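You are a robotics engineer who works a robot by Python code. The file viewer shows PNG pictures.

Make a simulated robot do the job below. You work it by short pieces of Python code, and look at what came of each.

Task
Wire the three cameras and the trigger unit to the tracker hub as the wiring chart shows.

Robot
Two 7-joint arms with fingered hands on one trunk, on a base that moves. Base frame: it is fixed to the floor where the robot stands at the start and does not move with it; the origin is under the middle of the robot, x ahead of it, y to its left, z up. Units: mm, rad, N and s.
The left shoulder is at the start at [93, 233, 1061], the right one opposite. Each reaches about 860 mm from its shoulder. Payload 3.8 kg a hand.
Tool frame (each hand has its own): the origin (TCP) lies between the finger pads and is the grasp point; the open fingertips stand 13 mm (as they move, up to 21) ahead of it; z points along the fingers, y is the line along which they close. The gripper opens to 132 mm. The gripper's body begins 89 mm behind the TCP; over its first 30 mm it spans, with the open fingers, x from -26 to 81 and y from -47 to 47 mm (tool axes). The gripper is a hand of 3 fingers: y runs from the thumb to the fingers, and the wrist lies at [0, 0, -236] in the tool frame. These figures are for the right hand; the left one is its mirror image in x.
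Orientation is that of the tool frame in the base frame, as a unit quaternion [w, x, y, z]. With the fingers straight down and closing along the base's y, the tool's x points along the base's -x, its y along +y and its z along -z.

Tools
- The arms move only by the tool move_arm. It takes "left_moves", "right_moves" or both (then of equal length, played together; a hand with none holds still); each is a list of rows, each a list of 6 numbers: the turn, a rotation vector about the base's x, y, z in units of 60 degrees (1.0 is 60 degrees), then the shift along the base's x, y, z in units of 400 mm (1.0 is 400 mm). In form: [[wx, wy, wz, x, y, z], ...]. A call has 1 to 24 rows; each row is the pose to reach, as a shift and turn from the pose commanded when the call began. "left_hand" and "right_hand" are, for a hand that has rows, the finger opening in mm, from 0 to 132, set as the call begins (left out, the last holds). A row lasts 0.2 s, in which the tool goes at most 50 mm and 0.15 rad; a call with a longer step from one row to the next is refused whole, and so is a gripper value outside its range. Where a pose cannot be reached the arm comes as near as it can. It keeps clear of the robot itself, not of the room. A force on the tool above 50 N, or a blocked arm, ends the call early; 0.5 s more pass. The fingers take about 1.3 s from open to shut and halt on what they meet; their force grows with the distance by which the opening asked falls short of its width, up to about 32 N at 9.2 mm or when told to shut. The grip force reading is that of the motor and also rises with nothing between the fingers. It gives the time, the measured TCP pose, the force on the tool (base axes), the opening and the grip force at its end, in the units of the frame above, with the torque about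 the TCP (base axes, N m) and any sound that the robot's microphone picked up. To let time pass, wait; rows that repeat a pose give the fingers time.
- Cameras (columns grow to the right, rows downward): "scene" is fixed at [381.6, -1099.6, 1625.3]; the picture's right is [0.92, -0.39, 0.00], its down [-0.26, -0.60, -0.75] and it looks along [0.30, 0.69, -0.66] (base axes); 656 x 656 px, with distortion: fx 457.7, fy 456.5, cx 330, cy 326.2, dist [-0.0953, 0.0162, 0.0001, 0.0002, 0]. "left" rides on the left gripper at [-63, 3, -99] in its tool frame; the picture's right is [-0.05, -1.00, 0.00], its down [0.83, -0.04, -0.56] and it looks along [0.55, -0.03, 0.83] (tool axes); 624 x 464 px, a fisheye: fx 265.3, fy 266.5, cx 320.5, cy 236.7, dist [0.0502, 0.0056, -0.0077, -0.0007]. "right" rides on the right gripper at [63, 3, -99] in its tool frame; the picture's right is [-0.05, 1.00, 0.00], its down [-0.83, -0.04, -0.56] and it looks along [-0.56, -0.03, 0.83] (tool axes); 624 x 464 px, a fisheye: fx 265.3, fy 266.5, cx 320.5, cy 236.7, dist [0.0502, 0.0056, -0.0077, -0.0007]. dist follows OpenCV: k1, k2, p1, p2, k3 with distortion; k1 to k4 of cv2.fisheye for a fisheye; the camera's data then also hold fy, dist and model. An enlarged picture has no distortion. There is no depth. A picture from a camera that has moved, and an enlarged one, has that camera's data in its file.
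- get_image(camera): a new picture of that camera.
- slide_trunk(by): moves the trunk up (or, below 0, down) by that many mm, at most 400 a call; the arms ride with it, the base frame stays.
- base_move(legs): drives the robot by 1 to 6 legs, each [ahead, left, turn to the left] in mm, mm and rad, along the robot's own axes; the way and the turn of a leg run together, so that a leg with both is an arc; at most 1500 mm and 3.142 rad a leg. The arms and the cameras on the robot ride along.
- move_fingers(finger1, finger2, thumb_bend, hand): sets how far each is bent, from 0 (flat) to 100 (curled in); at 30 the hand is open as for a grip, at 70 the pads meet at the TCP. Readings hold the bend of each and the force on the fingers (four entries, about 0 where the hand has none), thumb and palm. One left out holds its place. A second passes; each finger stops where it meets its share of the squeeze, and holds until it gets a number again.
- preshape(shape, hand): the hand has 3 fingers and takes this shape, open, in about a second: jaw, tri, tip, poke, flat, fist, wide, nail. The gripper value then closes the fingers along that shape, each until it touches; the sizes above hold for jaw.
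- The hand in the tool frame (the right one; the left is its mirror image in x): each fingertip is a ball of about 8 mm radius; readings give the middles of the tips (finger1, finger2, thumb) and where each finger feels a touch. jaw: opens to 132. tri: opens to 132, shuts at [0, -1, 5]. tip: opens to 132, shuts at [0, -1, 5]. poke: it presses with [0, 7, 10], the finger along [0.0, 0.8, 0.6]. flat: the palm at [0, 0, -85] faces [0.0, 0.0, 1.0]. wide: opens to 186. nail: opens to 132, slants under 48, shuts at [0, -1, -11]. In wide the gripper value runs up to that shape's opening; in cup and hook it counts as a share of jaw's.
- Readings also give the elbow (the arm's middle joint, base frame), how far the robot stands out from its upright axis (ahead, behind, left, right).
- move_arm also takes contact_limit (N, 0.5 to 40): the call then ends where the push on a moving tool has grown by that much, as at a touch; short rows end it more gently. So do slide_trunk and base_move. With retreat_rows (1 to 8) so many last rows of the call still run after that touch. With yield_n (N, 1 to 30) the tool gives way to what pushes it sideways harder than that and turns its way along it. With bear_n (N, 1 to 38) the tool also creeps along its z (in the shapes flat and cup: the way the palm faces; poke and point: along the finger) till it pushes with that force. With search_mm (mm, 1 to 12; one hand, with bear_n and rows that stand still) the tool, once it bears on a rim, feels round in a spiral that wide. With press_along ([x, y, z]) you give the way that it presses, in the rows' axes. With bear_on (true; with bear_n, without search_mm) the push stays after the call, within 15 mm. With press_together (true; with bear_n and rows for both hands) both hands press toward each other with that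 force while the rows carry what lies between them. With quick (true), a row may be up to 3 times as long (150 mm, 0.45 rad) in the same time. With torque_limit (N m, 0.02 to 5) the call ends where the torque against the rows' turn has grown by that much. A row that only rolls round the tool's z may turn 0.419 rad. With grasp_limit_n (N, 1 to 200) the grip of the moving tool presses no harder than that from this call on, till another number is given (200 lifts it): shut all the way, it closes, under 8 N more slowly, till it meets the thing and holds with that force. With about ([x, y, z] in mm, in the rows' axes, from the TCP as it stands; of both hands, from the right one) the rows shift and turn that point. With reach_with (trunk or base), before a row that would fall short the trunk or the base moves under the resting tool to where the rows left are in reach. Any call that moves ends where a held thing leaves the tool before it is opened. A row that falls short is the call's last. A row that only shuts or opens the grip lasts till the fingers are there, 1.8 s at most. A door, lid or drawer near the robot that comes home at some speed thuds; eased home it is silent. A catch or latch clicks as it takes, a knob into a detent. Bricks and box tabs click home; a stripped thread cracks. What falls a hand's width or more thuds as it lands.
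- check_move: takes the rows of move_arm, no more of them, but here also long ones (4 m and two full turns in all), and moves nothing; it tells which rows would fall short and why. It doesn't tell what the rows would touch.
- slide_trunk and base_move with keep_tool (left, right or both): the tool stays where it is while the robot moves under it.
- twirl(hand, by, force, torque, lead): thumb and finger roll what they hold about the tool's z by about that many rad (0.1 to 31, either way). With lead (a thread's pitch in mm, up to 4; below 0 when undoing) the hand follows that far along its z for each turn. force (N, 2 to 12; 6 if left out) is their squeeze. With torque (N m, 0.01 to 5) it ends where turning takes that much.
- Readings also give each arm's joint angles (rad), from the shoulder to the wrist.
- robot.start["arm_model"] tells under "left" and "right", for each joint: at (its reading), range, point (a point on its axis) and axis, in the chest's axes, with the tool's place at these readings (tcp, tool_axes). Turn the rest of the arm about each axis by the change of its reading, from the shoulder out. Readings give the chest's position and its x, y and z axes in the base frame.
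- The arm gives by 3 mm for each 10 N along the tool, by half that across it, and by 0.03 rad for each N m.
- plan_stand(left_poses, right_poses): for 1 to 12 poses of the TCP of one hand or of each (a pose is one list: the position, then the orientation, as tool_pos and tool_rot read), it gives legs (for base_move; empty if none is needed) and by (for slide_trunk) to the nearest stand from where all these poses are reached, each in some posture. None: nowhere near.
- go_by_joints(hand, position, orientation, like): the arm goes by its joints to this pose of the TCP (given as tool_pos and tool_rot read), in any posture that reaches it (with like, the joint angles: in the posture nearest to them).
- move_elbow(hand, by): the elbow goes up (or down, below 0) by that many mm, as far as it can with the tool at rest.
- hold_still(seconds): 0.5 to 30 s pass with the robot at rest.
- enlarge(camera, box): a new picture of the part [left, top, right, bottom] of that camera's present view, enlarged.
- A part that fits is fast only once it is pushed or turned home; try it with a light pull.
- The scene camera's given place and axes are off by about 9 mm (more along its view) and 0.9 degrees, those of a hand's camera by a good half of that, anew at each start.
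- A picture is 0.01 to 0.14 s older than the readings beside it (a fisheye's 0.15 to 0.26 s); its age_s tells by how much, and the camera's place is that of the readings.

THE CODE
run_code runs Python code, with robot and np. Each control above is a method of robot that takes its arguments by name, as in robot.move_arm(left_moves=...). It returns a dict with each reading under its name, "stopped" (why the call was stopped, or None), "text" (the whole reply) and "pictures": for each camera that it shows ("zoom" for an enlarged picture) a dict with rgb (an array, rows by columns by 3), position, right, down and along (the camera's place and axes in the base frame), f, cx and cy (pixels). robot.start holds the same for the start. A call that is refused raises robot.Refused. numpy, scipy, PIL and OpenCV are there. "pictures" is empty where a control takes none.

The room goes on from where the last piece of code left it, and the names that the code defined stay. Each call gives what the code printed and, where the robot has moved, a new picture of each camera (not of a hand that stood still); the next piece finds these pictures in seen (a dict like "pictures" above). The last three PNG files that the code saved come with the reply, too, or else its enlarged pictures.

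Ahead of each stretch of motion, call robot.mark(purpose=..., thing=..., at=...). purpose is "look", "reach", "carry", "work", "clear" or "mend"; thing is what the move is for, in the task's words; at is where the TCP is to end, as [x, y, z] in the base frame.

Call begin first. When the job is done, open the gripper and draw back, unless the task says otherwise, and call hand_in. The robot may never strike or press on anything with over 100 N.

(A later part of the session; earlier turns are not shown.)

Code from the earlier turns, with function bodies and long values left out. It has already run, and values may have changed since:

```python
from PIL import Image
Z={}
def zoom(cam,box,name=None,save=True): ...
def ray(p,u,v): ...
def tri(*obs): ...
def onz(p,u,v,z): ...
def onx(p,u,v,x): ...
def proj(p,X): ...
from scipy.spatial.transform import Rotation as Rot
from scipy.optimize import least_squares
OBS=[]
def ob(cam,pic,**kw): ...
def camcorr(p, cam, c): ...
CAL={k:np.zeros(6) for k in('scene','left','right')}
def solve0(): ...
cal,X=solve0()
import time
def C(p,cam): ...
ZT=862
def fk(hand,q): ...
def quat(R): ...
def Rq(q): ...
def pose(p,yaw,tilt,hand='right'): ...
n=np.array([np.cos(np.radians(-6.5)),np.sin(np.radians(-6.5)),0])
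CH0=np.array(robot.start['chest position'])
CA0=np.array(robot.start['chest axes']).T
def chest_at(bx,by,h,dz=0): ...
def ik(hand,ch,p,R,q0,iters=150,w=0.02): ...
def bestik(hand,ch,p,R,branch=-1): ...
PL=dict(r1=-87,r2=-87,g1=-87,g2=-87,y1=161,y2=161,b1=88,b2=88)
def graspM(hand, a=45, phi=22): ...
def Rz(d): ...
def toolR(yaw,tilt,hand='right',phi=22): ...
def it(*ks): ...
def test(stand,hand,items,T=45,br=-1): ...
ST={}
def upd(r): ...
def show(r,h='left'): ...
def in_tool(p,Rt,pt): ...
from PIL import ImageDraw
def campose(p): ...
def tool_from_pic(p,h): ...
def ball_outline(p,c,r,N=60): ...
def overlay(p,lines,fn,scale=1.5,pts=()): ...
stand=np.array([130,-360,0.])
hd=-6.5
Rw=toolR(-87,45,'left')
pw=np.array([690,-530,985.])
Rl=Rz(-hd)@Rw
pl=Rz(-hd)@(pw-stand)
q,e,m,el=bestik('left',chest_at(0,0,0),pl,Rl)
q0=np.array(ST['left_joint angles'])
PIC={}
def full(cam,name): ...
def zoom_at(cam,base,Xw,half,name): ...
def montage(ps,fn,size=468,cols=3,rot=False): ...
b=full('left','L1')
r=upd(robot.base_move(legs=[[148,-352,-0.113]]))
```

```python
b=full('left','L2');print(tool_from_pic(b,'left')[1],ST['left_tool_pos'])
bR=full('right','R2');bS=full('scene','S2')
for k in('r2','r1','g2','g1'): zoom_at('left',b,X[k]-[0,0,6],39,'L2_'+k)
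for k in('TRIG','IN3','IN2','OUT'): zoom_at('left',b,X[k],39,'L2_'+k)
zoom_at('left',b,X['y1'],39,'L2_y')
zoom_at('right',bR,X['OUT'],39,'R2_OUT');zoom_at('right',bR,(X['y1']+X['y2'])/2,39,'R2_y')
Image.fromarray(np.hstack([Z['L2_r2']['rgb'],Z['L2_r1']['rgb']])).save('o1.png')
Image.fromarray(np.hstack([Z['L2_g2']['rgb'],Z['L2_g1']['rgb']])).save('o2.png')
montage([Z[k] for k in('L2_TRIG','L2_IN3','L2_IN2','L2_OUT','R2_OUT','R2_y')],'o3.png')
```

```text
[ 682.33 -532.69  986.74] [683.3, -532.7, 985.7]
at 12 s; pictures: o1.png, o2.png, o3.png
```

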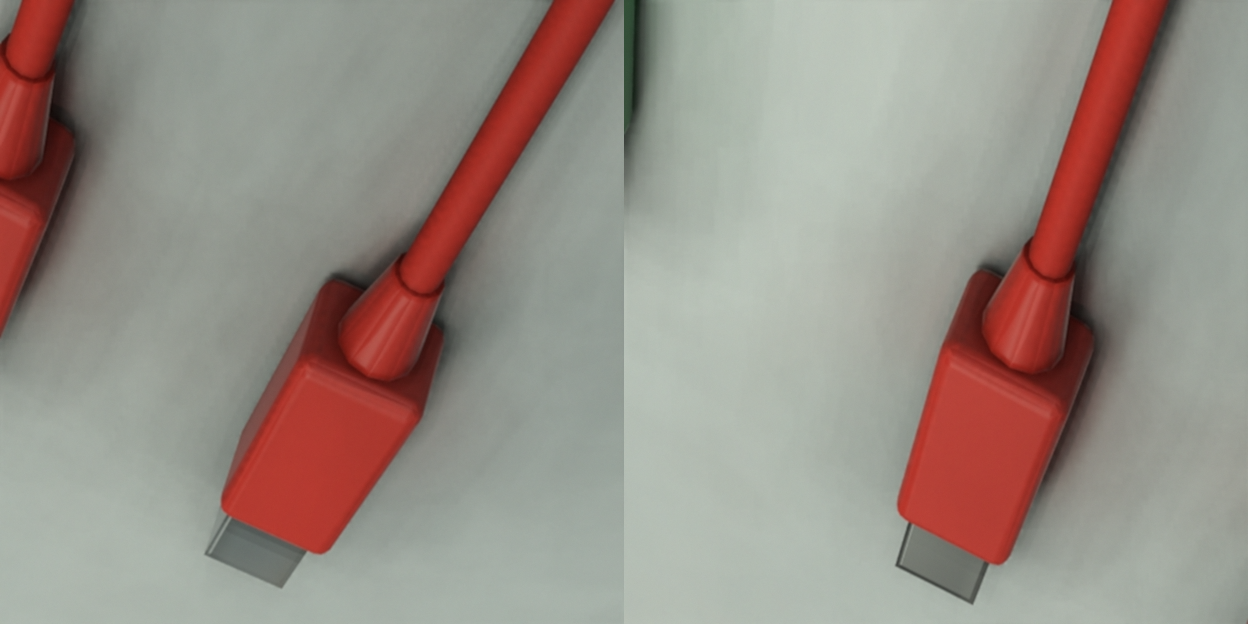

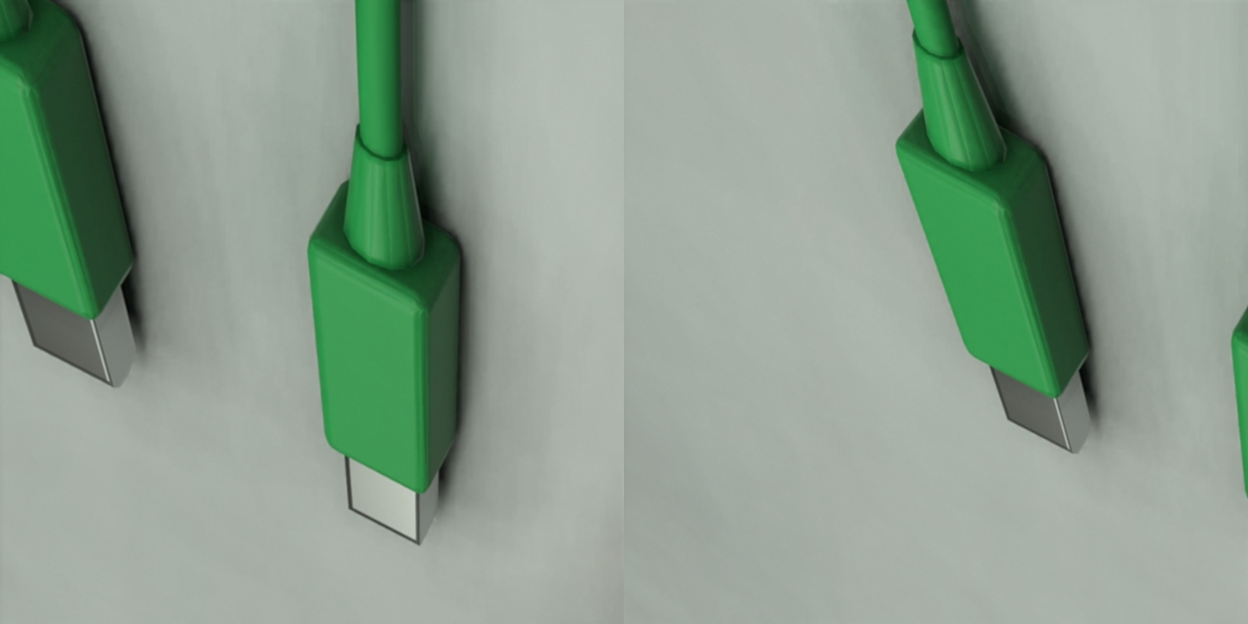

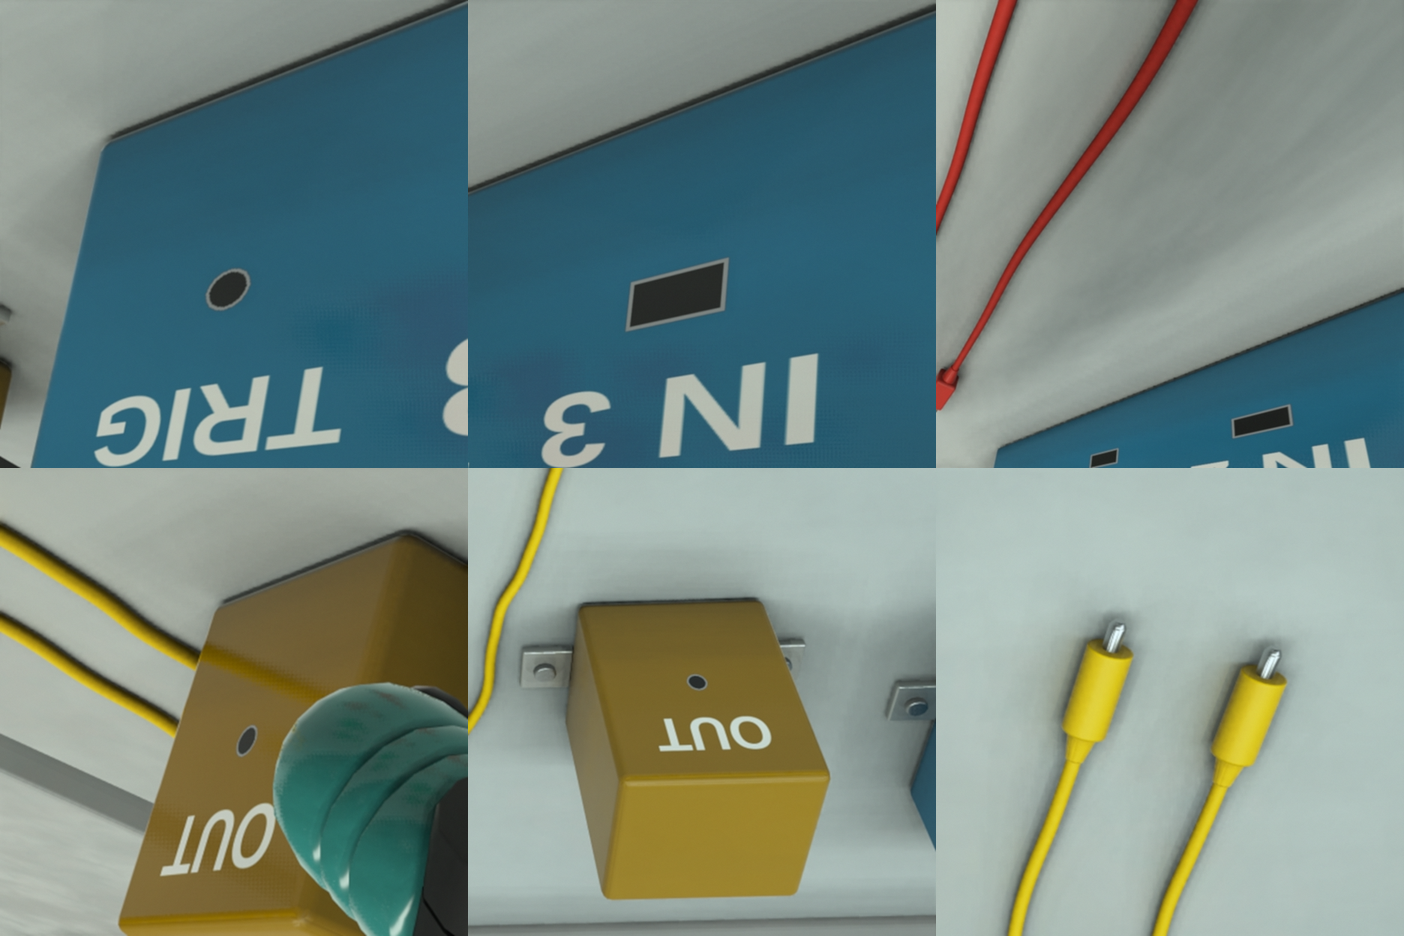

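```python
from scipy.ndimage import map_coordinates, gaussian_filter
from scipy.optimize import minimize
from scipy.spatial import ConvexHull
def projN(p,Xs):
    d=np.atleast_2d(Xs)-p['position'];z=d@p['along']
    return np.c_[p['cx']+p['f']*(d@p['right'])/z,p['cy']+p['f']*(d@p['down'])/z]
def sock_curve(kind,W=13.6,H=9.6,D=6.6):
    if kind=='round':
        t=np.linspace(0,2*np.pi,80,endpoint=False);return np.c_[np.cos(t),np.sin(t)]*D/2
    s=np.linspace(-1,1,20)*0.9;o=np.ones(20)
    return np.r_[np.c_[s,o],np.c_[s,-o],np.c_[o,s],np.c_[-o,s]]*[W/2,H/2]
def find_sock(pc,X0,kind,yaw=-6.5,rng=8,mask=None):
    g=pc['rgb'].astype(float).min(2);l=Rz(yaw)@[0,1,0];k=np.array([0,0,1.])
    cv=sock_curve(kind);u0=projN(pc,[X0,X0+l,X0+k]);sc=min(np.linalg.norm(u0[1]-u0[0]),np.linalg.norm(u0[2]-u0[0]))
    def score(x,gi):
        c=cv*[x[2],x[3]];out=0
        for s_,w in((1,1),(0.78,-0.7),(1.22,-0.3)):
            uv=projN(pc,X0+np.outer(c[:,0]*s_+x[0],l)+np.outer(c[:,1]*s_+x[1],k))
            v=map_coordinates(gi,[uv[:,1],uv[:,0]],order=1,mode='nearest');out=out+w*v
        return -np.mean(np.clip(out,-10,60))
    g1=gaussian_filter(g,max(0.35*sc,0.7));gr=np.arange(-rng,rng+.01,0.5)
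    best=min(((score([a,b_,1,1],g1),a,b_) for a in gr for b_ in gr))
    g2=gaussian_filter(g,max(0.15*sc,0.6))
    def sc2(x):
        c=cv*[x[2],x[3]];uv=projN(pc,X0+np.outer(c[:,0]+x[0],l)+np.outer(c[:,1]+x[1],k))
        return -np.mean(map_coordinates(g2,[uv[:,1],uv[:,0]],order=1,mode='nearest'))
    x=[best[1],best[2],1,1];sim=lambda x,d:np.vstack([x,x+np.diag(d)])
    x=minimize(score,x,args=(g1,),method='Nelder-Mead',options=dict(initial_simplex=sim(np.array(x,float),[.3,.3,.04,.04]),xatol=1e-3,fatol=1e-3)).x
    x=minimize(sc2,x,method='Nelder-Mead',options=dict(initial_simplex=sim(x,[.1,.1,.02,.02]),xatol=1e-3,fatol=1e-3)).x
    Xc=X0+x[0]*l+x[1]*k;c=cv*[x[2],x[3]]
    return projN(pc,Xc)[0],x,projN(pc,Xc+np.outer(c[:,0],l)+np.outer(c[:,1],k)),-score(x,g2)
def crop_ov(p,uv,pts,half=None):
    pts=np.array(pts);half=half or max(25,int(np.abs(pts-uv).max()*1.5));x0,y0=int(uv[0]-half),int(uv[1]-half)
    im=Image.fromarray(p['rgb']).crop((x0,y0,x0+2*half,y0+2*half)).resize((240,240),Image.BICUBIC);d=ImageDraw.Draw(im);s=240/2/half
    for u,v in pts: d.point(((u-x0+.5)*s-.5,(v-y0+.5)*s-.5),fill=(255,0,255))
    return im
KIND=lambda k:'round' if k in('TRIG','OUT') else 'rect'
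SOBS=[];ims=[]
def add_sock(cam,pic,k,rng=8,uv0=None):
    pc=C(Z[pic],cam);X0=X[k]
    if uv0 is not None:
        o,d=ray(pc,*uv0);X0=o+d*((X[k]-o)@n)/(d@n)
    uv,x,pts,s_=find_sock(pc,X0,KIND(k),rng=rng);print(pic,k,uv,x,round(s_,1))
    SOBS.append((cam,pic,k,uv));ims.append(crop_ov(pc,uv,pts))
for cam,p,k,u,v in OBS:
    if k in('A','B','C','IN1','IN2','IN3','TRIG','OUT'):
        add_sock(cam,[a for a in Z if Z[a] is p][0],k,2,(u,v))
f=624/468
add_sock('left','L2_TRIG','TRIG',2,(228*f,289*f));add_sock('left','L2_IN3','IN3',2,(209*f,294*f));add_sock('left','L2_IN2','IN2',2,(326*f,421*f))
add_sock('left','L2_OUT','OUT',2,(247*f,273*f));add_sock('right','R2_OUT','OUT',2,(229*f,214*f))
montage(ims,'o1.png',200,6)
```

```text
s_cams C [287.97 535.09] [ 0.03 -0.08  1.02  1.05] 9.4
s_cams B [196.92 375.84] [0.14 0.01 1.02 1.04] 6.3
s_cams A [119.48 240.22] [ 1.04 -0.08  1.04  1.04] 3.9
r_cams C [145.97 188.54] [-0.1   0.28  1.02  1.04] 43.5
r_cams B [448.94 201.44] [ 0.11 -0.29  1.03  1.05] 38.0
s_hub IN1 [219.45 219.95] [0.56 0.04 1.02 1.05] 23.0
s_hub IN2 [276.28 319.27] [ 0.63 -0.22  1.01  1.06] 24.2
s_hub IN3 [337.59 426.61] [ 0.32 -0.13  1.02  1.05] 27.5
s_hub TRIG [403.75 542.54] [ 0.82 -0.65  1.1   1.09] 22.5
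r_hub IN1 [480.27 275.72] [-0.32 -0.12  1.02  1.04] 46.7
r_hub IN2 [359.96 270.63] [-0.02 -0.18  1.01  1.04] 50.1
r_hub IN3 [238.45 265.51] [-0.26 -0.23  1.01  1.03] 48.7
r_hub TRIG [116.26 260.31] [-0.38 -0.32  1.1   1.1 ] 29.5
s_out OUT [184.04 371.77] [0.01 0.08 1.1  1.08] 35.6
r_out OUT [290.99 256.14] [0.01 0.04 1.09 1.09] 53.4
L1_B B [223.52 326.69] [-0.4  -0.21  0.99  1.  ] 60.0
L1_hub IN2 [298.29 335.19] [-0.15 -0.1   1.02  1.01] 58.1
L1_hub IN3 [192.63 331.21] [-0.82 -0.08  1.02  1.02] 47.8
L1_hub TRIG [102.29 327.75] [-0.52 -0.08  1.13  1.07] 22.0
L2_TRIG TRIG [303.17 385.42] [-0.11 -0.01  1.05  1.03] 59.8
L2_IN3 IN3 [276.15 393.81] [-0.25  0.19  0.96  0.97] 60.0
L2_IN2 IN2 [431.68 562.37] [-0.51  0.13  0.95  0.97] 59.9
L2_OUT OUT [328.57 363.25] [-0.32 -0.18  1.05  1.03] 45.7
R2_OUT OUT [305.03 285.16] [-0.08 -0.07  1.1   1.07] 50.9
at 12 s; pictures: o1.png
```

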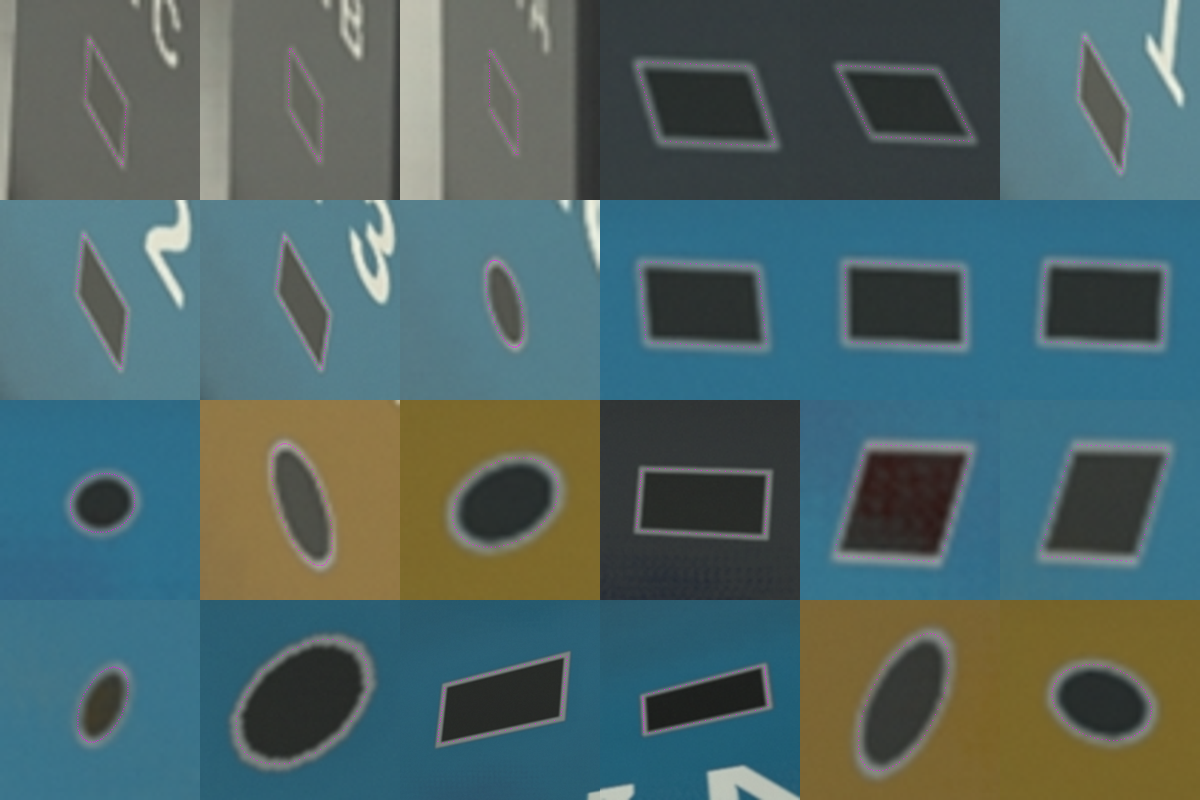

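```python
from scipy.ndimage import maximum_filter, minimum_filter
def fib(N):
    i=np.arange(N)+.5;ph=np.arccos(1-2*i/N);th=np.pi*(1+5**.5)*i;return np.c_[np.cos(th)*np.sin(ph),np.sin(th)*np.sin(ph),np.cos(ph)]
SPH=np.r_[fib(60),np.eye(3),-np.eye(3)];TT=np.linspace(0,2*np.pi,32,endpoint=False);RING=np.c_[0*TT,np.cos(TT),np.sin(TT)]
CORN=np.array([[a,b_,c] for a in(-1,1) for b_ in(-1,1) for c in(-1,1)],float)
def parts(kind,d):
    if kind=='rect':
        Lb,Wb,Hb,rr,Lr,r1,r2=d
        body=((CORN*(np.array([Lb,Wb,Hb])/2-rr)+[-Lb/2,0,0])[:,None,:]+SPH[None]*rr).reshape(-1,3)
    else:
        Lb,Db,Lr,r1,r2=d
        body=np.r_[RING*Db/2,RING*Db/2+[-Lb,0,0]]
    return [body,np.r_[RING*r1+[-Lb,0,0],RING*r2+[-Lb-Lr,0,0]]]
def sdist(poly_pts,q):
    eq=ConvexHull(poly_pts).equations;return (q@eq[:,:2].T+eq[:,2]).max(1)
def sil_res(pc,Rp,tp,kind,d,q):
    return np.min([sdist(projN(pc,P@Rp.T+tp),q) for P in parts(kind,d)],0)
def csig(rgb,col):
    a=rgb.astype(float);R,G,B=a[...,0],a[...,1],a[...,2]
    return dict(r=R-np.maximum(G,B),g=G-np.maximum(R,B*1.25),b=B-np.maximum(G*1.1,R),y=np.minimum(R,G)-B,t=np.minimum(G,B)-R)[col]
def edge_pts(rgb,col,minc=14,win=9):
    s=gaussian_filter(csig(rgb,col),0.9);hi=maximum_filter(s,win);lo=np.clip(minimum_filter(s,win),-12,200)
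    lo=np.minimum(lo,10);f_=s-np.maximum((hi+lo)/2,minc)
    pts=[]
    a,b_=f_[:,:-1],f_[:,1:];m=(a*b_<0)&(hi[:,:-1]>1.6*minc);v,u=np.nonzero(m);pts.append(np.c_[u+a[m]/(a[m]-b_[m]),v])
    a,b_=f_[:-1],f_[1:];m=(a*b_<0)&(hi[:-1]>1.6*minc);v,u=np.nonzero(m);pts.append(np.c_[u,v+a[m]/(a[m]-b_[m])])
    pts=np.concatenate(pts);mn=minimum_filter(s,win)[pts[:,1].astype(int),pts[:,0].astype(int)]
    return pts[mn<minc+2]
DIM={'rect':np.array([28,16,12.5,1.3,10,4.2,2.7]),'round':np.array([28,16,10,4.4,2.7])}
PK=lambda k:'round' if k[0]=='y' else 'rect'
def pxmm(pc,t): return pc['f']/((t-pc['position'])@pc['along'])
def fit_plug(pc,k,R0,t0,dof,pts=None,gates=(6,3,1.2,0.5),prior=None,maxn=300):
    # dof: indices of [dx,dy,dz,roll,pitch,yaw] in the plug's own frame
    kind=PK(k);q=edge_pts(pc['rgb'],k[0]) if pts is None else pts;s=pxmm(pc,t0);x=np.zeros(len(dof))
    def pose(x):
        z=np.zeros(6);z[list(dof)]=x;return R0@Rot.from_rotvec(z[3:]/50).as_matrix(),t0+R0@z[:3]
    for g in gates:
        e=sil_res(pc,*pose(x),kind,DIM[kind],q)/s;qq=q[np.abs(e)<g]
        qq=qq[::max(1,len(qq)//maxn)]
        f_=lambda x:np.r_[sil_res(pc,*pose(x),kind,DIM[kind],qq)/s,x*(0.01 if prior is None else np.array(prior))]
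        x=least_squares(f_,x,loss='cauchy',f_scale=g/3,diff_step=None,x_scale=1.0).x
    e=sil_res(pc,*pose(x),kind,DIM[kind],qq)/s
    return (*pose(x),qq,float(np.sqrt(np.mean(e**2))))
def hull_line(uv): 
    h=ConvexHull(uv).vertices;return [tuple(uv[i]) for i in list(h)+[h[0]]]
def plug_ov(pc,k,Rp,tp,qq=(),size=400,nose=True):
    kind=PK(k);Ps=parts(kind,DIM[kind])
    if nose: Ps=Ps+[NOSE[kind]]
    L=[projN(pc,P@Rp.T+tp) for P in Ps];al=np.concatenate(L);c=(al.max(0)+al.min(0))/2;half=int((al.max(0)-al.min(0)).max()*0.62)
    x0,y0=int(c[0]-half),int(c[1]-half);im=Image.fromarray(pc['rgb']).crop((x0,y0,x0+2*half,y0+2*half)).resize((size,size),Image.BICUBIC);d=ImageDraw.Draw(im);s=size/2/half
    T=lambda u,v:((u-x0+.5)*s-.5,(v-y0+.5)*s-.5)
    for uv in L: d.line([T(*a) for a in hull_line(uv)],fill=(255,0,255))
    for a in qq: d.point(T(*a),fill=(0,255,255))
    return im
NOSE={'rect':CORN*[6,6,4]+[6,0,0],'round':np.r_[RING*2.8,RING*2.8+[10,0,0]]}
PP={k:(X[k][0]+14*np.cos(np.radians(PL[k])),X[k][1]+14*np.sin(np.radians(PL[k])),PL[k]) for k in PL}
POBS=[];ims=[]
def add_plug(cam,pic,k,gates=(12,6,3,1.5,0.9)):
    pc=C(Z[pic],cam);x_,y_,yw=PP[k];h=DIM['rect'][2]/2 if PK(k)=='rect' else DIM['round'][1]/2
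    Rp,tp,qq,e=fit_plug(pc,k,Rz(yw),np.array([x_,y_,ZT+h]),[0,1,5],gates=gates)
    print(pic,k,tp,np.degrees(np.arctan2(Rp[1,0],Rp[0,0])).round(1),len(qq),round(e,2));ims.append(plug_ov(pc,k,Rp,tp,qq));POBS.append((cam,pic,k,qq))
for k in('r2','r1','g2','g1'): add_plug('left','L2_'+k,k);add_plug('scene','s_plugs',k);add_plug('right','r_plugs',k)
montage(ims,'o1.png',330,3)
```

```text
L2_r2 r2 [ 708.88 -590.26  868.25] -81.3 314 0.27
s_plugs r2 [ 699.91 -581.44  868.25] -81.7 296 0.3
r_plugs r2 [ 700.82 -585.24  868.25] -81.7 405 0.23
L2_r1 r1 [ 658.43 -594.18  868.25] -86.1 402 0.23
s_plugs r1 [ 650.81 -584.74  868.25] -85.7 278 0.35
r_plugs r1 [ 651.39 -589.56  868.25] -86.0 418 0.23
L2_g2 g2 [ 599.95 -577.27  868.25] -76.3 285 0.48
s_plugs g2 [ 594.59 -563.44  868.25] -84.0 202 0.34
r_plugs g2 [ 593.33 -572.59  868.25] -85.6 330 0.3
L2_g1 g1 [ 549.97 -580.99  868.25] -85.8 393 0.24
s_plugs g1 [ 545.8  -567.26  868.25] -84.6 288 0.56
r_plugs g1 [ 545.15 -576.58  868.25] -85.3 371 0.3
at 12 s; pictures: o1.png
```

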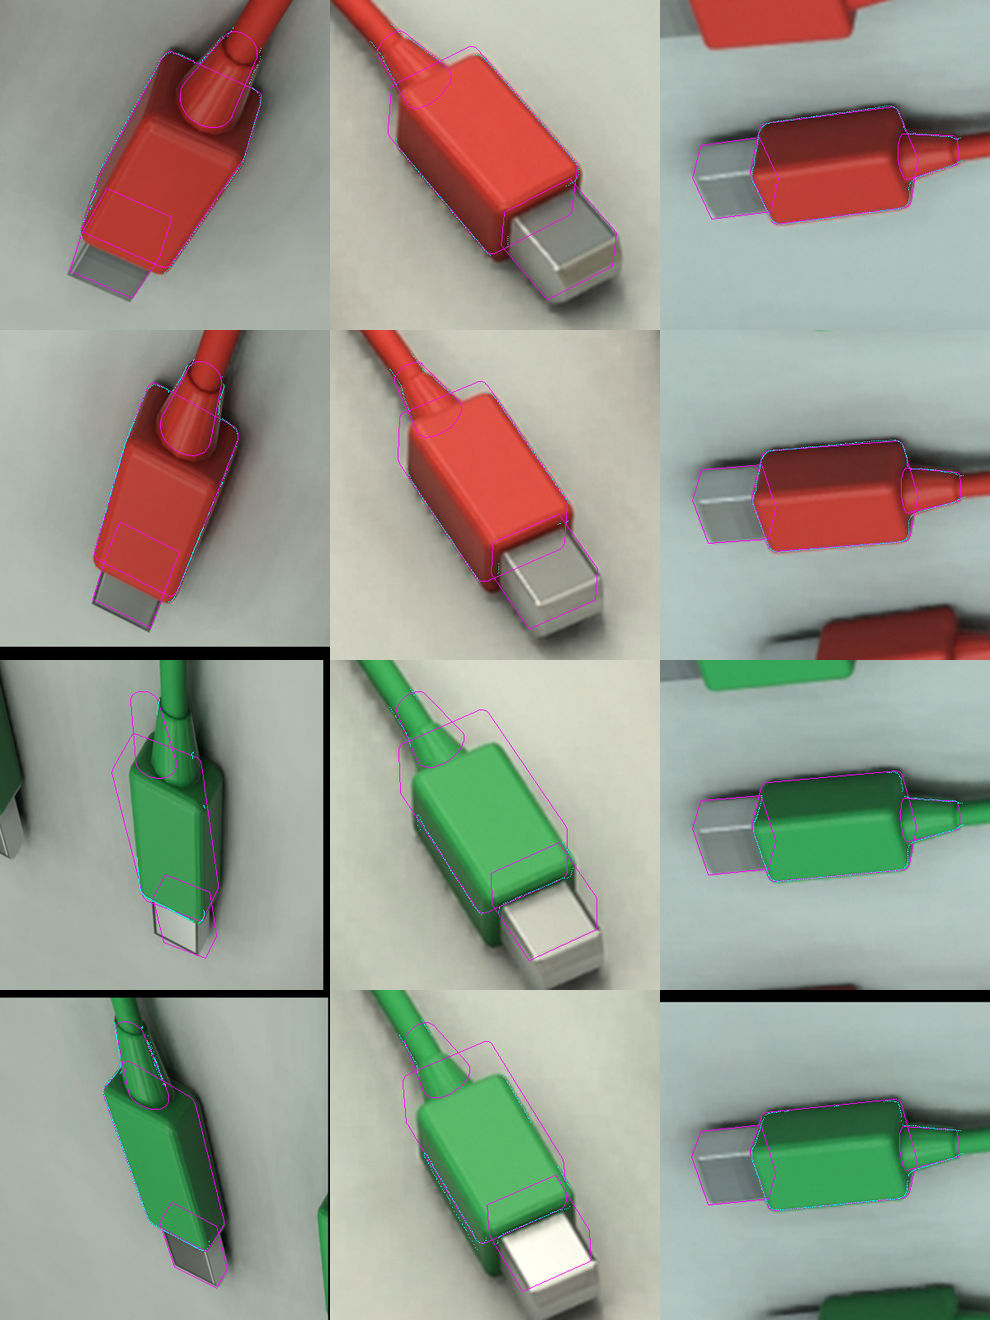

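```python
def csig(rgb,col):
    a=rgb.astype(float);R,G,B=a[...,0],a[...,1],a[...,2]
    return dict(r=R-np.maximum(G,B),g=G-np.maximum(R,B)-5,b=B-np.maximum(G,R),y=np.minimum(R,G)-B,t=np.minimum(G,B)-R)[col]
_old=sil_res
def nose_free(pc,Rp,tp,kind,q):
    # drop points on the nose's outline where the nose is in front of the body
    if (Rp.T@(pc['position']-tp))[0]<0: return q
    return q[sdist(projN(pc,NOSE[kind]@Rp.T+tp),q)>1.0*pxmm(pc,tp)]
def fit_plug(pc,k,R0,t0,dof,pts=None,gates=(6,3,1.2,0.5),prior=None,maxn=300):
    kind=PK(k);q=edge_pts(pc['rgb'],k[0],minc=10) if pts is None else pts;s=pxmm(pc,t0);x=np.zeros(len(dof))
    def pose(x):
        z=np.zeros(6);z[list(dof)]=x;return R0@Rot.from_rotvec(z[3:]/50).as_matrix(),t0+R0@z[:3]
    for g in gates:
        q1=nose_free(pc,*pose(x),kind,q)
        e=sil_res(pc,*pose(x),kind,DIM[kind],q1)/s;qq=q1[np.abs(e)<g]
        qq=qq[::max(1,len(qq)//maxn)]
        f_=lambda x:np.r_[sil_res(pc,*pose(x),kind,DIM[kind],qq)/s,x*(0.01 if prior is None else np.array(prior))]
        x=least_squares(f_,x,loss='cauchy',f_scale=g/3,x_scale=1.0).x
    e=sil_res(pc,*pose(x),kind,DIM[kind],qq)/s
    return (*pose(x),qq,float(np.sqrt(np.mean(e**2))))
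POBS=[];ims=[]
def add_plug(cam,pic,k,off=(0,0),gates=(4,2,1.2,0.9)):
    pc=C(Z[pic],cam);x_,y_,yw=PP[k];h=DIM['rect'][2]/2 if PK(k)=='rect' else DIM['round'][1]/2
    Rp,tp,qq,e=fit_plug(pc,k,Rz(yw),np.array([x_+off[0],y_+off[1],ZT+h]),[0,1,5],gates=gates)
    print(pic,k,tp,np.degrees(np.arctan2(Rp[1,0],Rp[0,0])).round(1),len(qq),round(e,2));ims.append(plug_ov(pc,k,Rp,tp,qq));POBS.append((cam,pic,k,qq))
PP.update(r2=(700.8,-585.2,-81.7),r1=(651.4,-589.5,-86),g2=(593.3,-572.6,-85.6),g1=(545.2,-576.6,-85.3))
for k in('r2','r1','g2','g1'): add_plug('left','L2_'+k,k,(6.5,-4.7));add_plug('scene','s_plugs',k,(0,1));add_plug('right','r_plugs',k)
montage(ims,'o1.png',330,3)
p=zoom('left',[235,175,315,255],'L2_f1');p=zoom('left',[330,195,410,275],'L2_th');p=zoom('left',[235,215,315,295],'L2_f2')
Image.fromarray(np.hstack([Z[k]['rgb'] for k in('L2_f1','L2_f2','L2_th')])).save('o2.png')
```

```text
L2_r2 r2 [ 708.75 -590.32  868.25] -81.7 305 0.25
s_plugs r2 [ 700.11 -582.84  868.25] -81.8 318 0.21
r_plugs r2 [ 700.82 -585.24  868.25] -81.7 405 0.23
L2_r1 r1 [ 658.69 -596.    868.25] -85.4 345 0.22
s_plugs r1 [ 650.92 -586.94  868.25] -86.0 312 0.21
r_plugs r1 [ 651.39 -589.56  868.25] -86.0 418 0.23
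L2_g2 g2 [ 598.99 -576.58  868.25] -87.1 414 0.46
s_plugs g2 [ 593.21 -569.81  868.25] -85.6 306 0.2
r_plugs g2 [ 593.46 -572.62  868.25] -85.5 441 0.21
L2_g1 g1 [ 550.18 -580.62  868.25] -85.5 344 0.43
s_plugs g1 [ 545.01 -573.62  868.25] -85.6 310 0.22
r_plugs g1 [ 545.14 -576.65  868.25] -85.4 462 0.21
at 12 s; pictures: o1.png, o2.png
```

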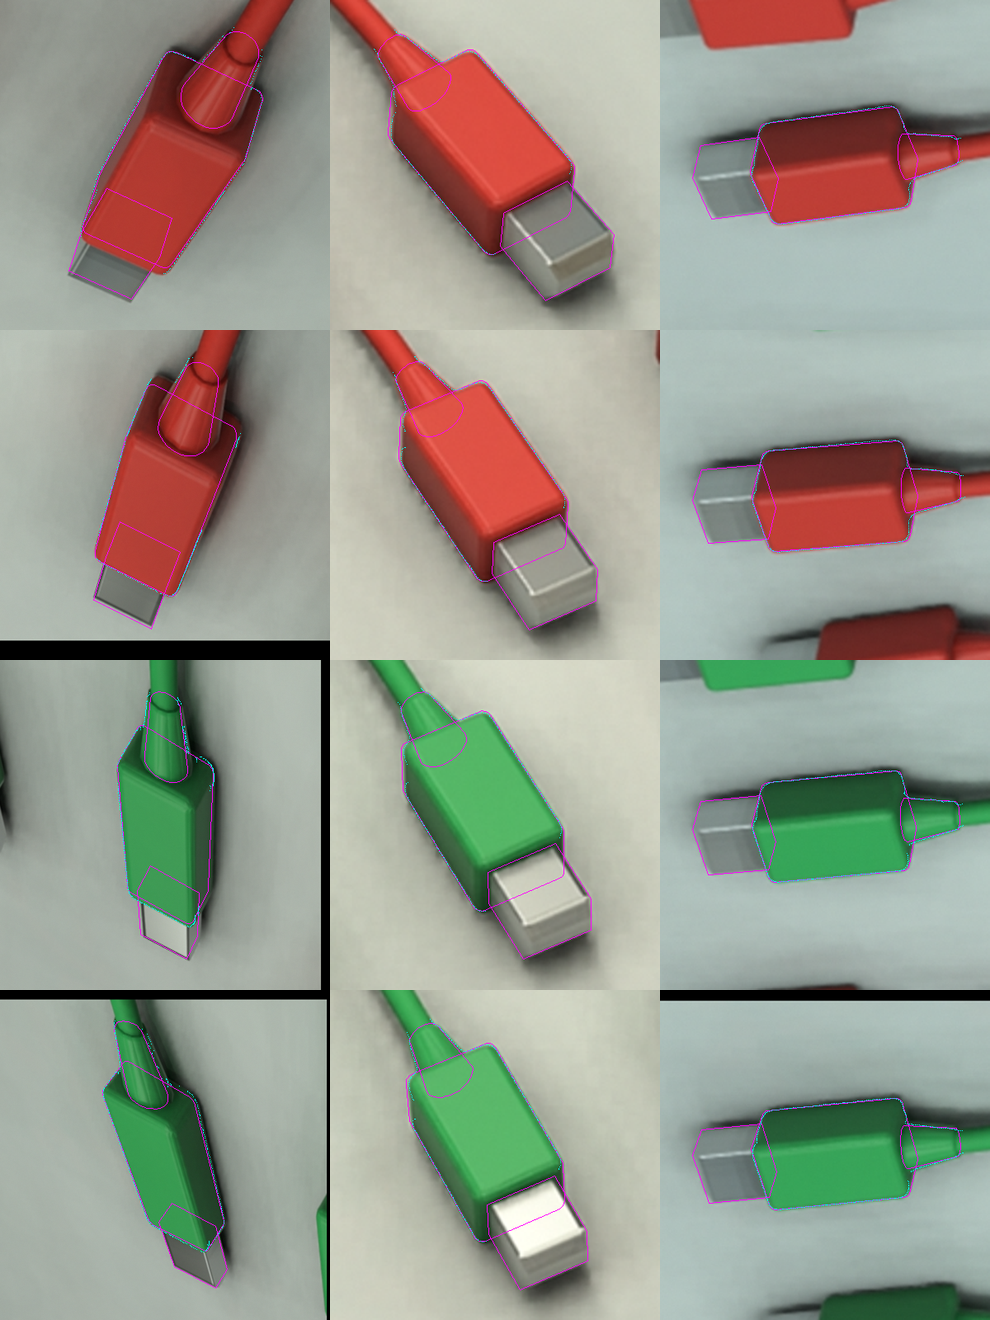

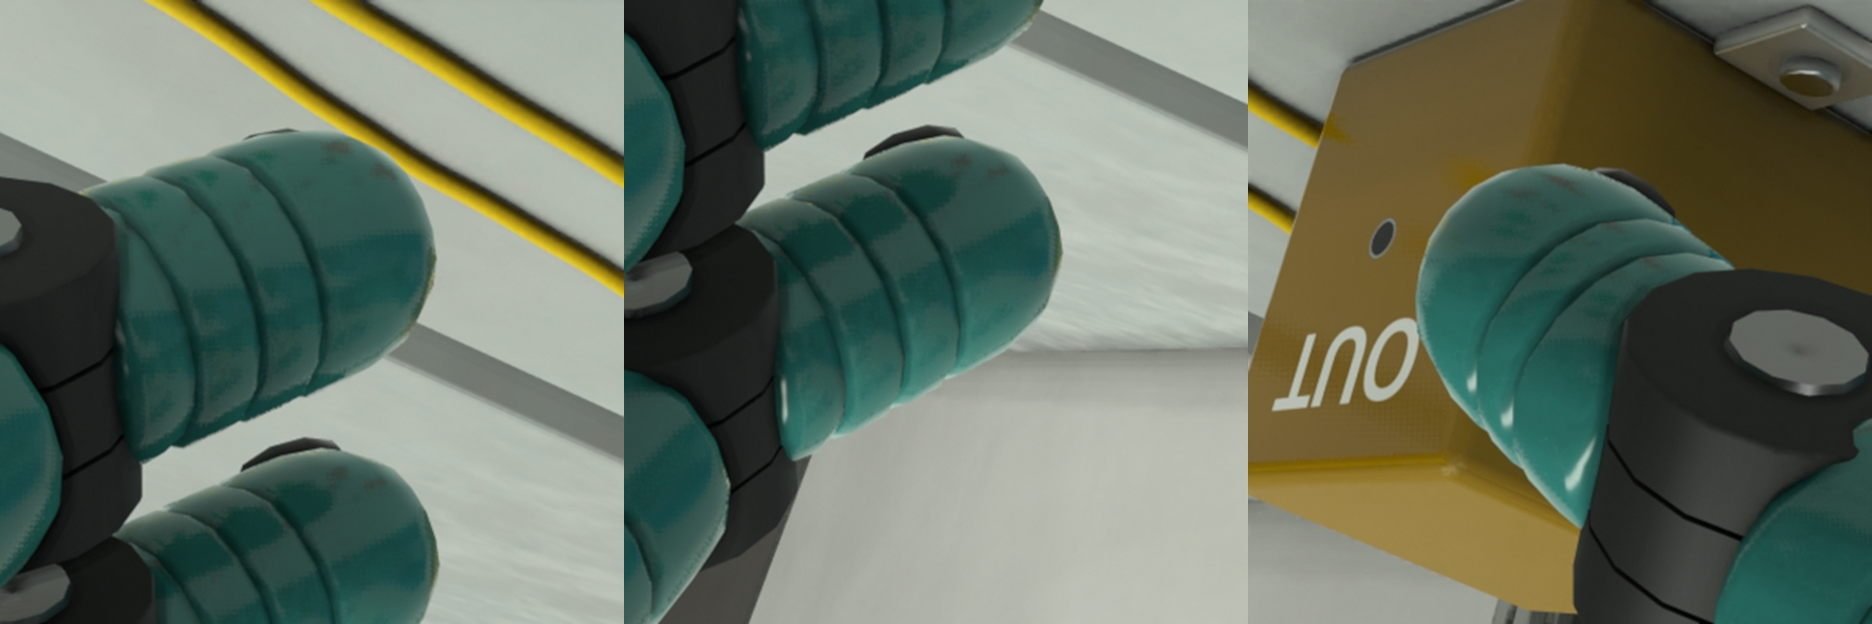

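```python
FOBS=[('left','L2_f1',[-12,22.6,5.3],[(300,130),(340,135),(375,152),(405,182),(427,225),(436,270),(428,305),(412,332),(390,352)]),
('left','L2_f2',[12,23.0,5.1],[(331,136),(366,147),(396,168),(424,205),(437,250),(429,290),(411,325),(386,345)]),
('left','L2_th',[0,-24.6,4.2],[(342,170),(307,164),(262,171),(227,188),(197,215),(177,255),(169,295),(176,340),(197,380)])]
CAMS=('scene','left','right');SK=['A','B','C','IN1','IN2','IN3','TRIG','OUT']
PERR={};BALLR=[7.5]
def pkey(cam,p): return (cam,)+tuple(np.round(p['position'],1))
def C(p,cam,cal=None,perr=None):
    c=(CAL if cal is None else cal)[cam]+(PERR if perr is None else perr).get(pkey(cam,p),0)
    return camcorr(p,cam,c)
def BA(verbose=True,sp=0.7,sa=0.0012,fitdim=True):
    global ZT
    keys=sorted({pkey(o[0],Z[o[1]]) for o in SOBS+POBS if o[0]!='scene'});pk=sorted({o[2] for o in POBS})
    blocks=[('cal',np.concatenate([CAL[k]*[1,1,1,200,200,200] for k in CAMS])),('pe',np.concatenate([PERR.get(k,np.zeros(6))*[1,1,1,200,200,200] for k in keys])),
      ('S',np.concatenate([X[k] for k in SK])),('P',np.concatenate([PP[k] for k in pk])),('d',np.r_[DIM['rect'],DIM['round']]),('e',np.array([ZT,BALLR[0]])),('fe',np.zeros(3*len(FOBS)))]
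    off=np.cumsum([0]+[len(b_[1]) for b_ in blocks]);x0=np.concatenate([b_[1] for b_ in blocks]);d0=blocks[4][1].copy();sc=np.array([1,1,1,200,200,200.])
    def un(x):
        B={b_[0]:x[off[i]:off[i+1]] for i,b_ in enumerate(blocks)}
        return ({k:B['cal'][6*i:6*i+6]/sc for i,k in enumerate(CAMS)},{k:B['pe'][6*i:6*i+6]/sc for i,k in enumerate(keys)},{k:B['S'][3*i:3*i+3] for i,k in enumerate(SK)},
          {k:B['P'][3*i:3*i+3] for i,k in enumerate(pk)},dict(rect=B['d'][:7],round=B['d'][7:]),B['e'],B['fe'].reshape(-1,3))
    cache={}
    def res(x,det=False):
        cal,pe,S,P,D,(zt,br),fe=un(x);r=[];info=[]
        for cam,pic,k,uv in SOBS:
            pc=C(Z[pic],cam,cal,pe);s=pxmm(pc,S[k]);e=projN(pc,S[k])[0]-uv;r+=list(e/np.hypot(0.6,0.1*s));info.append((pic,k,(e/s).round(2)))
        for j,(cam,pic,k,qq) in enumerate(POBS):
            kind=PK(k);key=(j,(cal[cam]+pe.get(pkey(cam,Z[pic]),0)).tobytes(),P[k].tobytes(),D[kind].tobytes(),zt)
            if key not in cache:
                pc=C(Z[pic],cam,cal,pe);h=D[kind][2]/2 if kind=='rect' else D[kind][1]/2
                t=np.array([P[k][0],P[k][1],zt+h]);q=qq[::max(1,len(qq)//50)]
                cache[key]=sil_res(pc,Rz(P[k][2]),t,kind,D[kind],q)/pxmm(pc,t)
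            e=cache[key];r+=list(np.arcsinh(e/0.25)*0.5);info.append((pic,k,np.median(np.abs(e)).round(2)))
        for (cam,pic,c,pts),d in zip(FOBS,fe):
            p=Z[pic];Rt,pt=tool_from_pic(p,cam);pc=camcorr(p,cam,cal[cam]);cw=pt+Rt@(np.array(c)+d);e=[]
            for u,v in pts:
                o,dd=ray(pc,u,v);e.append(np.linalg.norm(np.cross(cw-o,dd))-br)
            r+=list(np.array(e)/0.4)+list(d/0.7);info.append((pic,d.round(2),np.round(e,1)))
        for k,(s,a) in dict(scene=(6,0.009),left=(3,0.005),right=(3,0.005)).items(): r+=list(cal[k][:3]/s)+list(cal[k][3:]/a)
        for k in keys: r+=list(pe[k][:3]/sp)+list(pe[k][3:]/sa)
        zs=np.mean([S[k][2] for k in SK]);r+=[(S[k][2]-zs)/0.3 for k in SK]
        h=[S[k] for k in('IN1','IN2','IN3','TRIG')];r+=list((h[0]-2*h[1]+h[2])/0.1)+list((h[1]-2*h[2]+h[3])/0.1)
        r+=list((np.r_[D['rect'],D['round']]-d0)/(1.0 if fitdim else 0.02));r.append((br-7.5)/0.5)
        return info if det else np.array(r)
    s=least_squares(res,x0,max_nfev=15,diff_step=None)
    cal,pe,S,P,D,(ZT,BALLR[0]),fe=un(s.x);CAL.update(cal);PERR.update(pe);X.update(S);PP.update({k:tuple(v) for k,v in P.items()});DIM.update(D)
    cov=np.linalg.inv(s.jac.T@s.jac);sd=np.sqrt(np.diag(cov))
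    print('rms',np.sqrt(np.mean(s.fun**2)).round(2),'ZT',round(ZT,2),'+-',sd[off[5]].round(2),'ball',round(BALLR[0],2),DIM)
    for i,k in enumerate(CAMS): print(k,CAL[k][:3],np.degrees(CAL[k][3:]),'sd',sd[6*i:6*i+3],np.degrees(sd[6*i+3:6*i+6]/200))
    for i,k in enumerate(SK): print(k,X[k],sd[off[2]+3*i:off[2]+3*i+3])
    for k in pk: print(k,np.array(PP[k]))
    if verbose:
        for k in keys: print(k,PERR[k][:3],np.degrees(PERR[k][3:]))
        for a in res(s.x,True): print(*a,end=' | ')
t0=time.time();BA();print(time.time()-t0)
```

```text
rms 0.32 ZT 862.2 +- 0.88 ball 8.07 {'rect': array([27.56, 15.67, 13.57,  1.77, 11.01,  4.67,  2.52]), 'round': array([28. , 16. , 10. ,  4.4,  2.7])}
scene [ 2.92 -4.23 -4.72] [ 0.17  0.15 -0.04] sd [2.73 1.88 2.35] [0.07 0.15 0.12]
left [-0.57 -1.44 -4.9 ] [ 0.35  0.31 -0.23] sd [0.49 0.46 1.67] [0.08 0.11 0.09]
right [ 3.81  2.46 11.84] [ 0.4  -0.07 -0.37] sd [1.74 1.35 1.45] [0.12 0.11 0.12]
A [859.42  33.9  906.9 ] [1.65 2.21 0.91]
B [ 843.16 -110.08  907.06] [1.36 1.77 0.88]
C [ 827.13 -253.78  906.92] [1.16 1.76 0.9 ]
IN1 [ 810.87 -400.15  906.77] [0.97 1.72 0.87]
IN2 [ 804.73 -454.76  906.78] [0.94 1.72 0.86]
IN3 [ 798.59 -509.36  906.8 ] [0.93 1.74 0.86]
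TRIG [ 792.45 -563.96  906.84] [0.95 1.76 0.86]
OUT [ 773.72 -730.43  907.08] [1.05 1.86 0.87]
g1 [ 549.46 -574.49  -85.37]
g2 [ 597.18 -570.51  -85.55]
r1 [ 654.6  -587.43  -85.75]
r2 [ 703.34 -583.08  -81.52]
('left', np.float64(531.2), np.float64(-1.6), np.float64(1016.5)) [ 0.28  0.07 -0.14] [-0.09  0.03 -0.06]
('left', np.float64(650.1), np.float64(-423.7), np.float64(1016.1)) [-0.85  0.14  0.08] [ 0.11 -0.02  0.04]
('right', np.float64(227.7), np.float64(-444.2), np.float64(1277.4)) [ 0.54 -0.05  0.6 ] [ 0.04  0.03 -0.04]
('right', np.float64(300.3), np.float64(-828.5), np.float64(1276.8)) [-0.33  0.19  0.05] [-0.02 -0.03  0.01]
s_cams C [0.02 0.09] | s_cams B [-0.03 -0.02] | s_cams A [-0. -0.] | r_cams C [0.06 0.03] | r_cams B [-0.08  0.09] | s_hub IN1 [-0.01 -0.05] | s_hub IN2 [-0.02  0.01] | s_hub IN3 [-0.04 -0.01] | s_hub TRIG [0.01 0.04] | r_hub IN1 [-0.1  -0.05] | r_hub IN2 [-0.15 -0.07] | r_hub IN3 [ 0.02 -0.07] | r_hub TRIG [ 0.14 -0.04] | s_out OUT [-0.01  0.01] | r_out OUT [-0.01  0.16] | L1_B B [ 0.02 -0.1 ] | L1_hub IN2 [-0.09 -0.02] | L1_hub IN3 [-0.    0.04] | L1_hub TRIG [0.11 0.14] | L2_TRIG TRIG [-0.04 -0.03] | L2_IN3 IN3 [-0.02  0.04] | L2_IN2 IN2 [0.17 0.19] | L2_OUT OUT [ 0.01 -0.12] | R2_OUT OUT [-0.03  0.02] | L2_r2 r2 0.06 | s_plugs r2 0.03 | r_plugs r2 0.04 | L2_r1 r1 0.04 | s_plugs r1 0.05 | r_plugs r1 0.07 | L2_g2 g2 0.09 | s_plugs g2 0.03 | r_plugs g2 0.05 | L2_g1 g1 0.06 | s_plugs g1 0.04 | r_plugs g1 0.07 | L2_f1 [ 0.86  0.01 -0.35] [-0.3 -0.1 -0.  -0.1 -0.   0.2  0.1 -0.  -0.3] | L2_f2 [-0.07 -0.3   0.11] [-0.  -0.1 -0.1  0.   0.2  0.1  0.  -0.2] | L2_th [-0.42  0.8   0.25] [ 0.2  0.2  0.1 -0.   0.  -0.1  0.   0.1  0.3] | 11.63526701927185
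at 12 s; pictures: none, as the robot has not moved
```

```python
from scipy.spatial.transform import Slerp
from scipy.interpolate import PchipInterpolator
TILT=48
PINCH={'left':np.array([-5.8,-0.6,4.7]),'right':np.array([6.0,-0.6,4.7])}
def Rx(d): return Rot.from_euler('x',d,degrees=True).as_matrix()
def Ry(d): return Rot.from_euler('y',d,degrees=True).as_matrix()
def here(h,name=None):
    p=robot.get_image(camera=h)['pictures'][h]
    if name: PIC[name]=p
    return (*tool_from_pic(p,h),p)
def grasp_pose(h,Rp,tp,back=22,up=2.6,tilt=None):
    R=Rp@Rx(1.8 if h=='left' else -1.8)@graspM(h,tilt or TILT).T
    return R,tp+Rp@np.array([-back,0,up])-R@PINCH[h]
def path(R0,p0,wps,vmax=40,wmax=0.125,nmin=2,ease=True):
    # smooth path through waypoints; rotation is unrolled from step to step
    Rs=[R0]+[w[0] for w in wps];ps=np.array([p0]+[w[1] for w in wps])
    seg=[max(np.linalg.norm(ps[i+1]-ps[i])/vmax,np.linalg.norm(Rot.from_matrix(Rs[i+1]@Rs[i].T).as_rotvec())/wmax,1e-3) for i in range(len(wps))]
    s=np.r_[0,np.cumsum(seg)];P=PchipInterpolator(s,ps) if len(wps)>1 else (lambda t:ps[0]+np.outer(t/s[-1],ps[1]-ps[0]));SL=Slerp(s,Rot.from_matrix(np.array(Rs)))
    N=max(nmin,int(np.ceil(s[-1]))+(2 if ease else 0))
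    while True:
        v=np.ones(N)
        if ease and N>3: v[0]=0.55;v[-1]=0.35;v[-2]=0.75
        t=np.minimum(np.cumsum(v)/v.sum()*s[-1],s[-1]);pp=P(t);RR=SL(t).as_matrix()
        if np.linalg.norm(np.diff(np.r_[[p0],pp],axis=0),axis=1).max()<48: break
        N+=1
    return list(zip(RR,pp))
def rows_of(R0,p0,poses):
    return [[float(v) for v in np.r_[Rot.from_matrix(R@R0.T).as_rotvec()/(np.pi/3),(p-p0)/400]] for R,p in poses]
def go(h,wps,start=None,opening=None,hold=0,check=True,pathkw={},quiet=False,**kw):
    R0,p0=start if start is not None else here(h)[:2]
    poses=path(R0,p0,wps,**pathkw);poses+=[poses[-1]]*hold;r=None
    while poses:
        part,poses=poses[:24],poses[24:];rows=rows_of(R0,p0,part);a={h+'_moves':rows}
        if check:
            c=robot.check_move(**a)['text']
            if 'every row is in reach' not in c: print('CHECK',c);return None
        if opening is not None: a[h+'_hand']=float(opening);opening=None
        r=upd(robot.move_arm(**a,**kw));R0,p0=part[-1]
        if r['stopped']: break
    if not quiet: show(r,h)
    return r
def table_pose(k):
    kind=PK(k);h=DIM[kind][2]/2 if kind=='rect' else DIM[kind][1]/2
    return Rz(PP[k][2]),np.array([PP[k][0],PP[k][1],ZT+h])
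Rp,tp=table_pose('r2');Rg,pg=grasp_pose('left',Rp,tp);print(pg,here('left')[1])
robot.mark(purpose='reach',thing='red lead, first plug',at=[float(v) for v in pg])
r=go('left',[(Rg,pg+[0,0,26])],opening=20,hold=1,pathkw=dict(vmax=30))
```

```text
[ 701.5  -561.37  878.94] [ 682.33 -532.69  986.74]
t 13.3 stopped None
  tool_pos [703.9, -560.6, 903.4];  tool_rot [0.313, 0.79, -0.458, 0.262];  ft_force [0.4, -0.4, 0.6];  moment [0.03, 0.01, 0.0];  grip_width 19.6;  finger_force 0.1;  bend [64.0, 64.0, 64.0];  finger forces [0.0, 0.0, 0.0, 0.1, 0.0, 0.1];  fingertips [[-12.3, 17.2, 4.6], [11.7, 18.5, 4.2], [-0.1, -19.5, 3.9]];  joint angles [1.759, 0.625, -0.904, 1.485, 1.429, -1.012, -1.374];  elbow [558.9, -120.4, 989.1];
   ["left joints allow a turn about the tool's z of: [1.571, -5.061]", 'robot x, y, heading: [126.1, -363.5, -0.11]', 'chest position: [169.7, -368.6, 1048.3]']
at 13 s; pictures: scene, left
```

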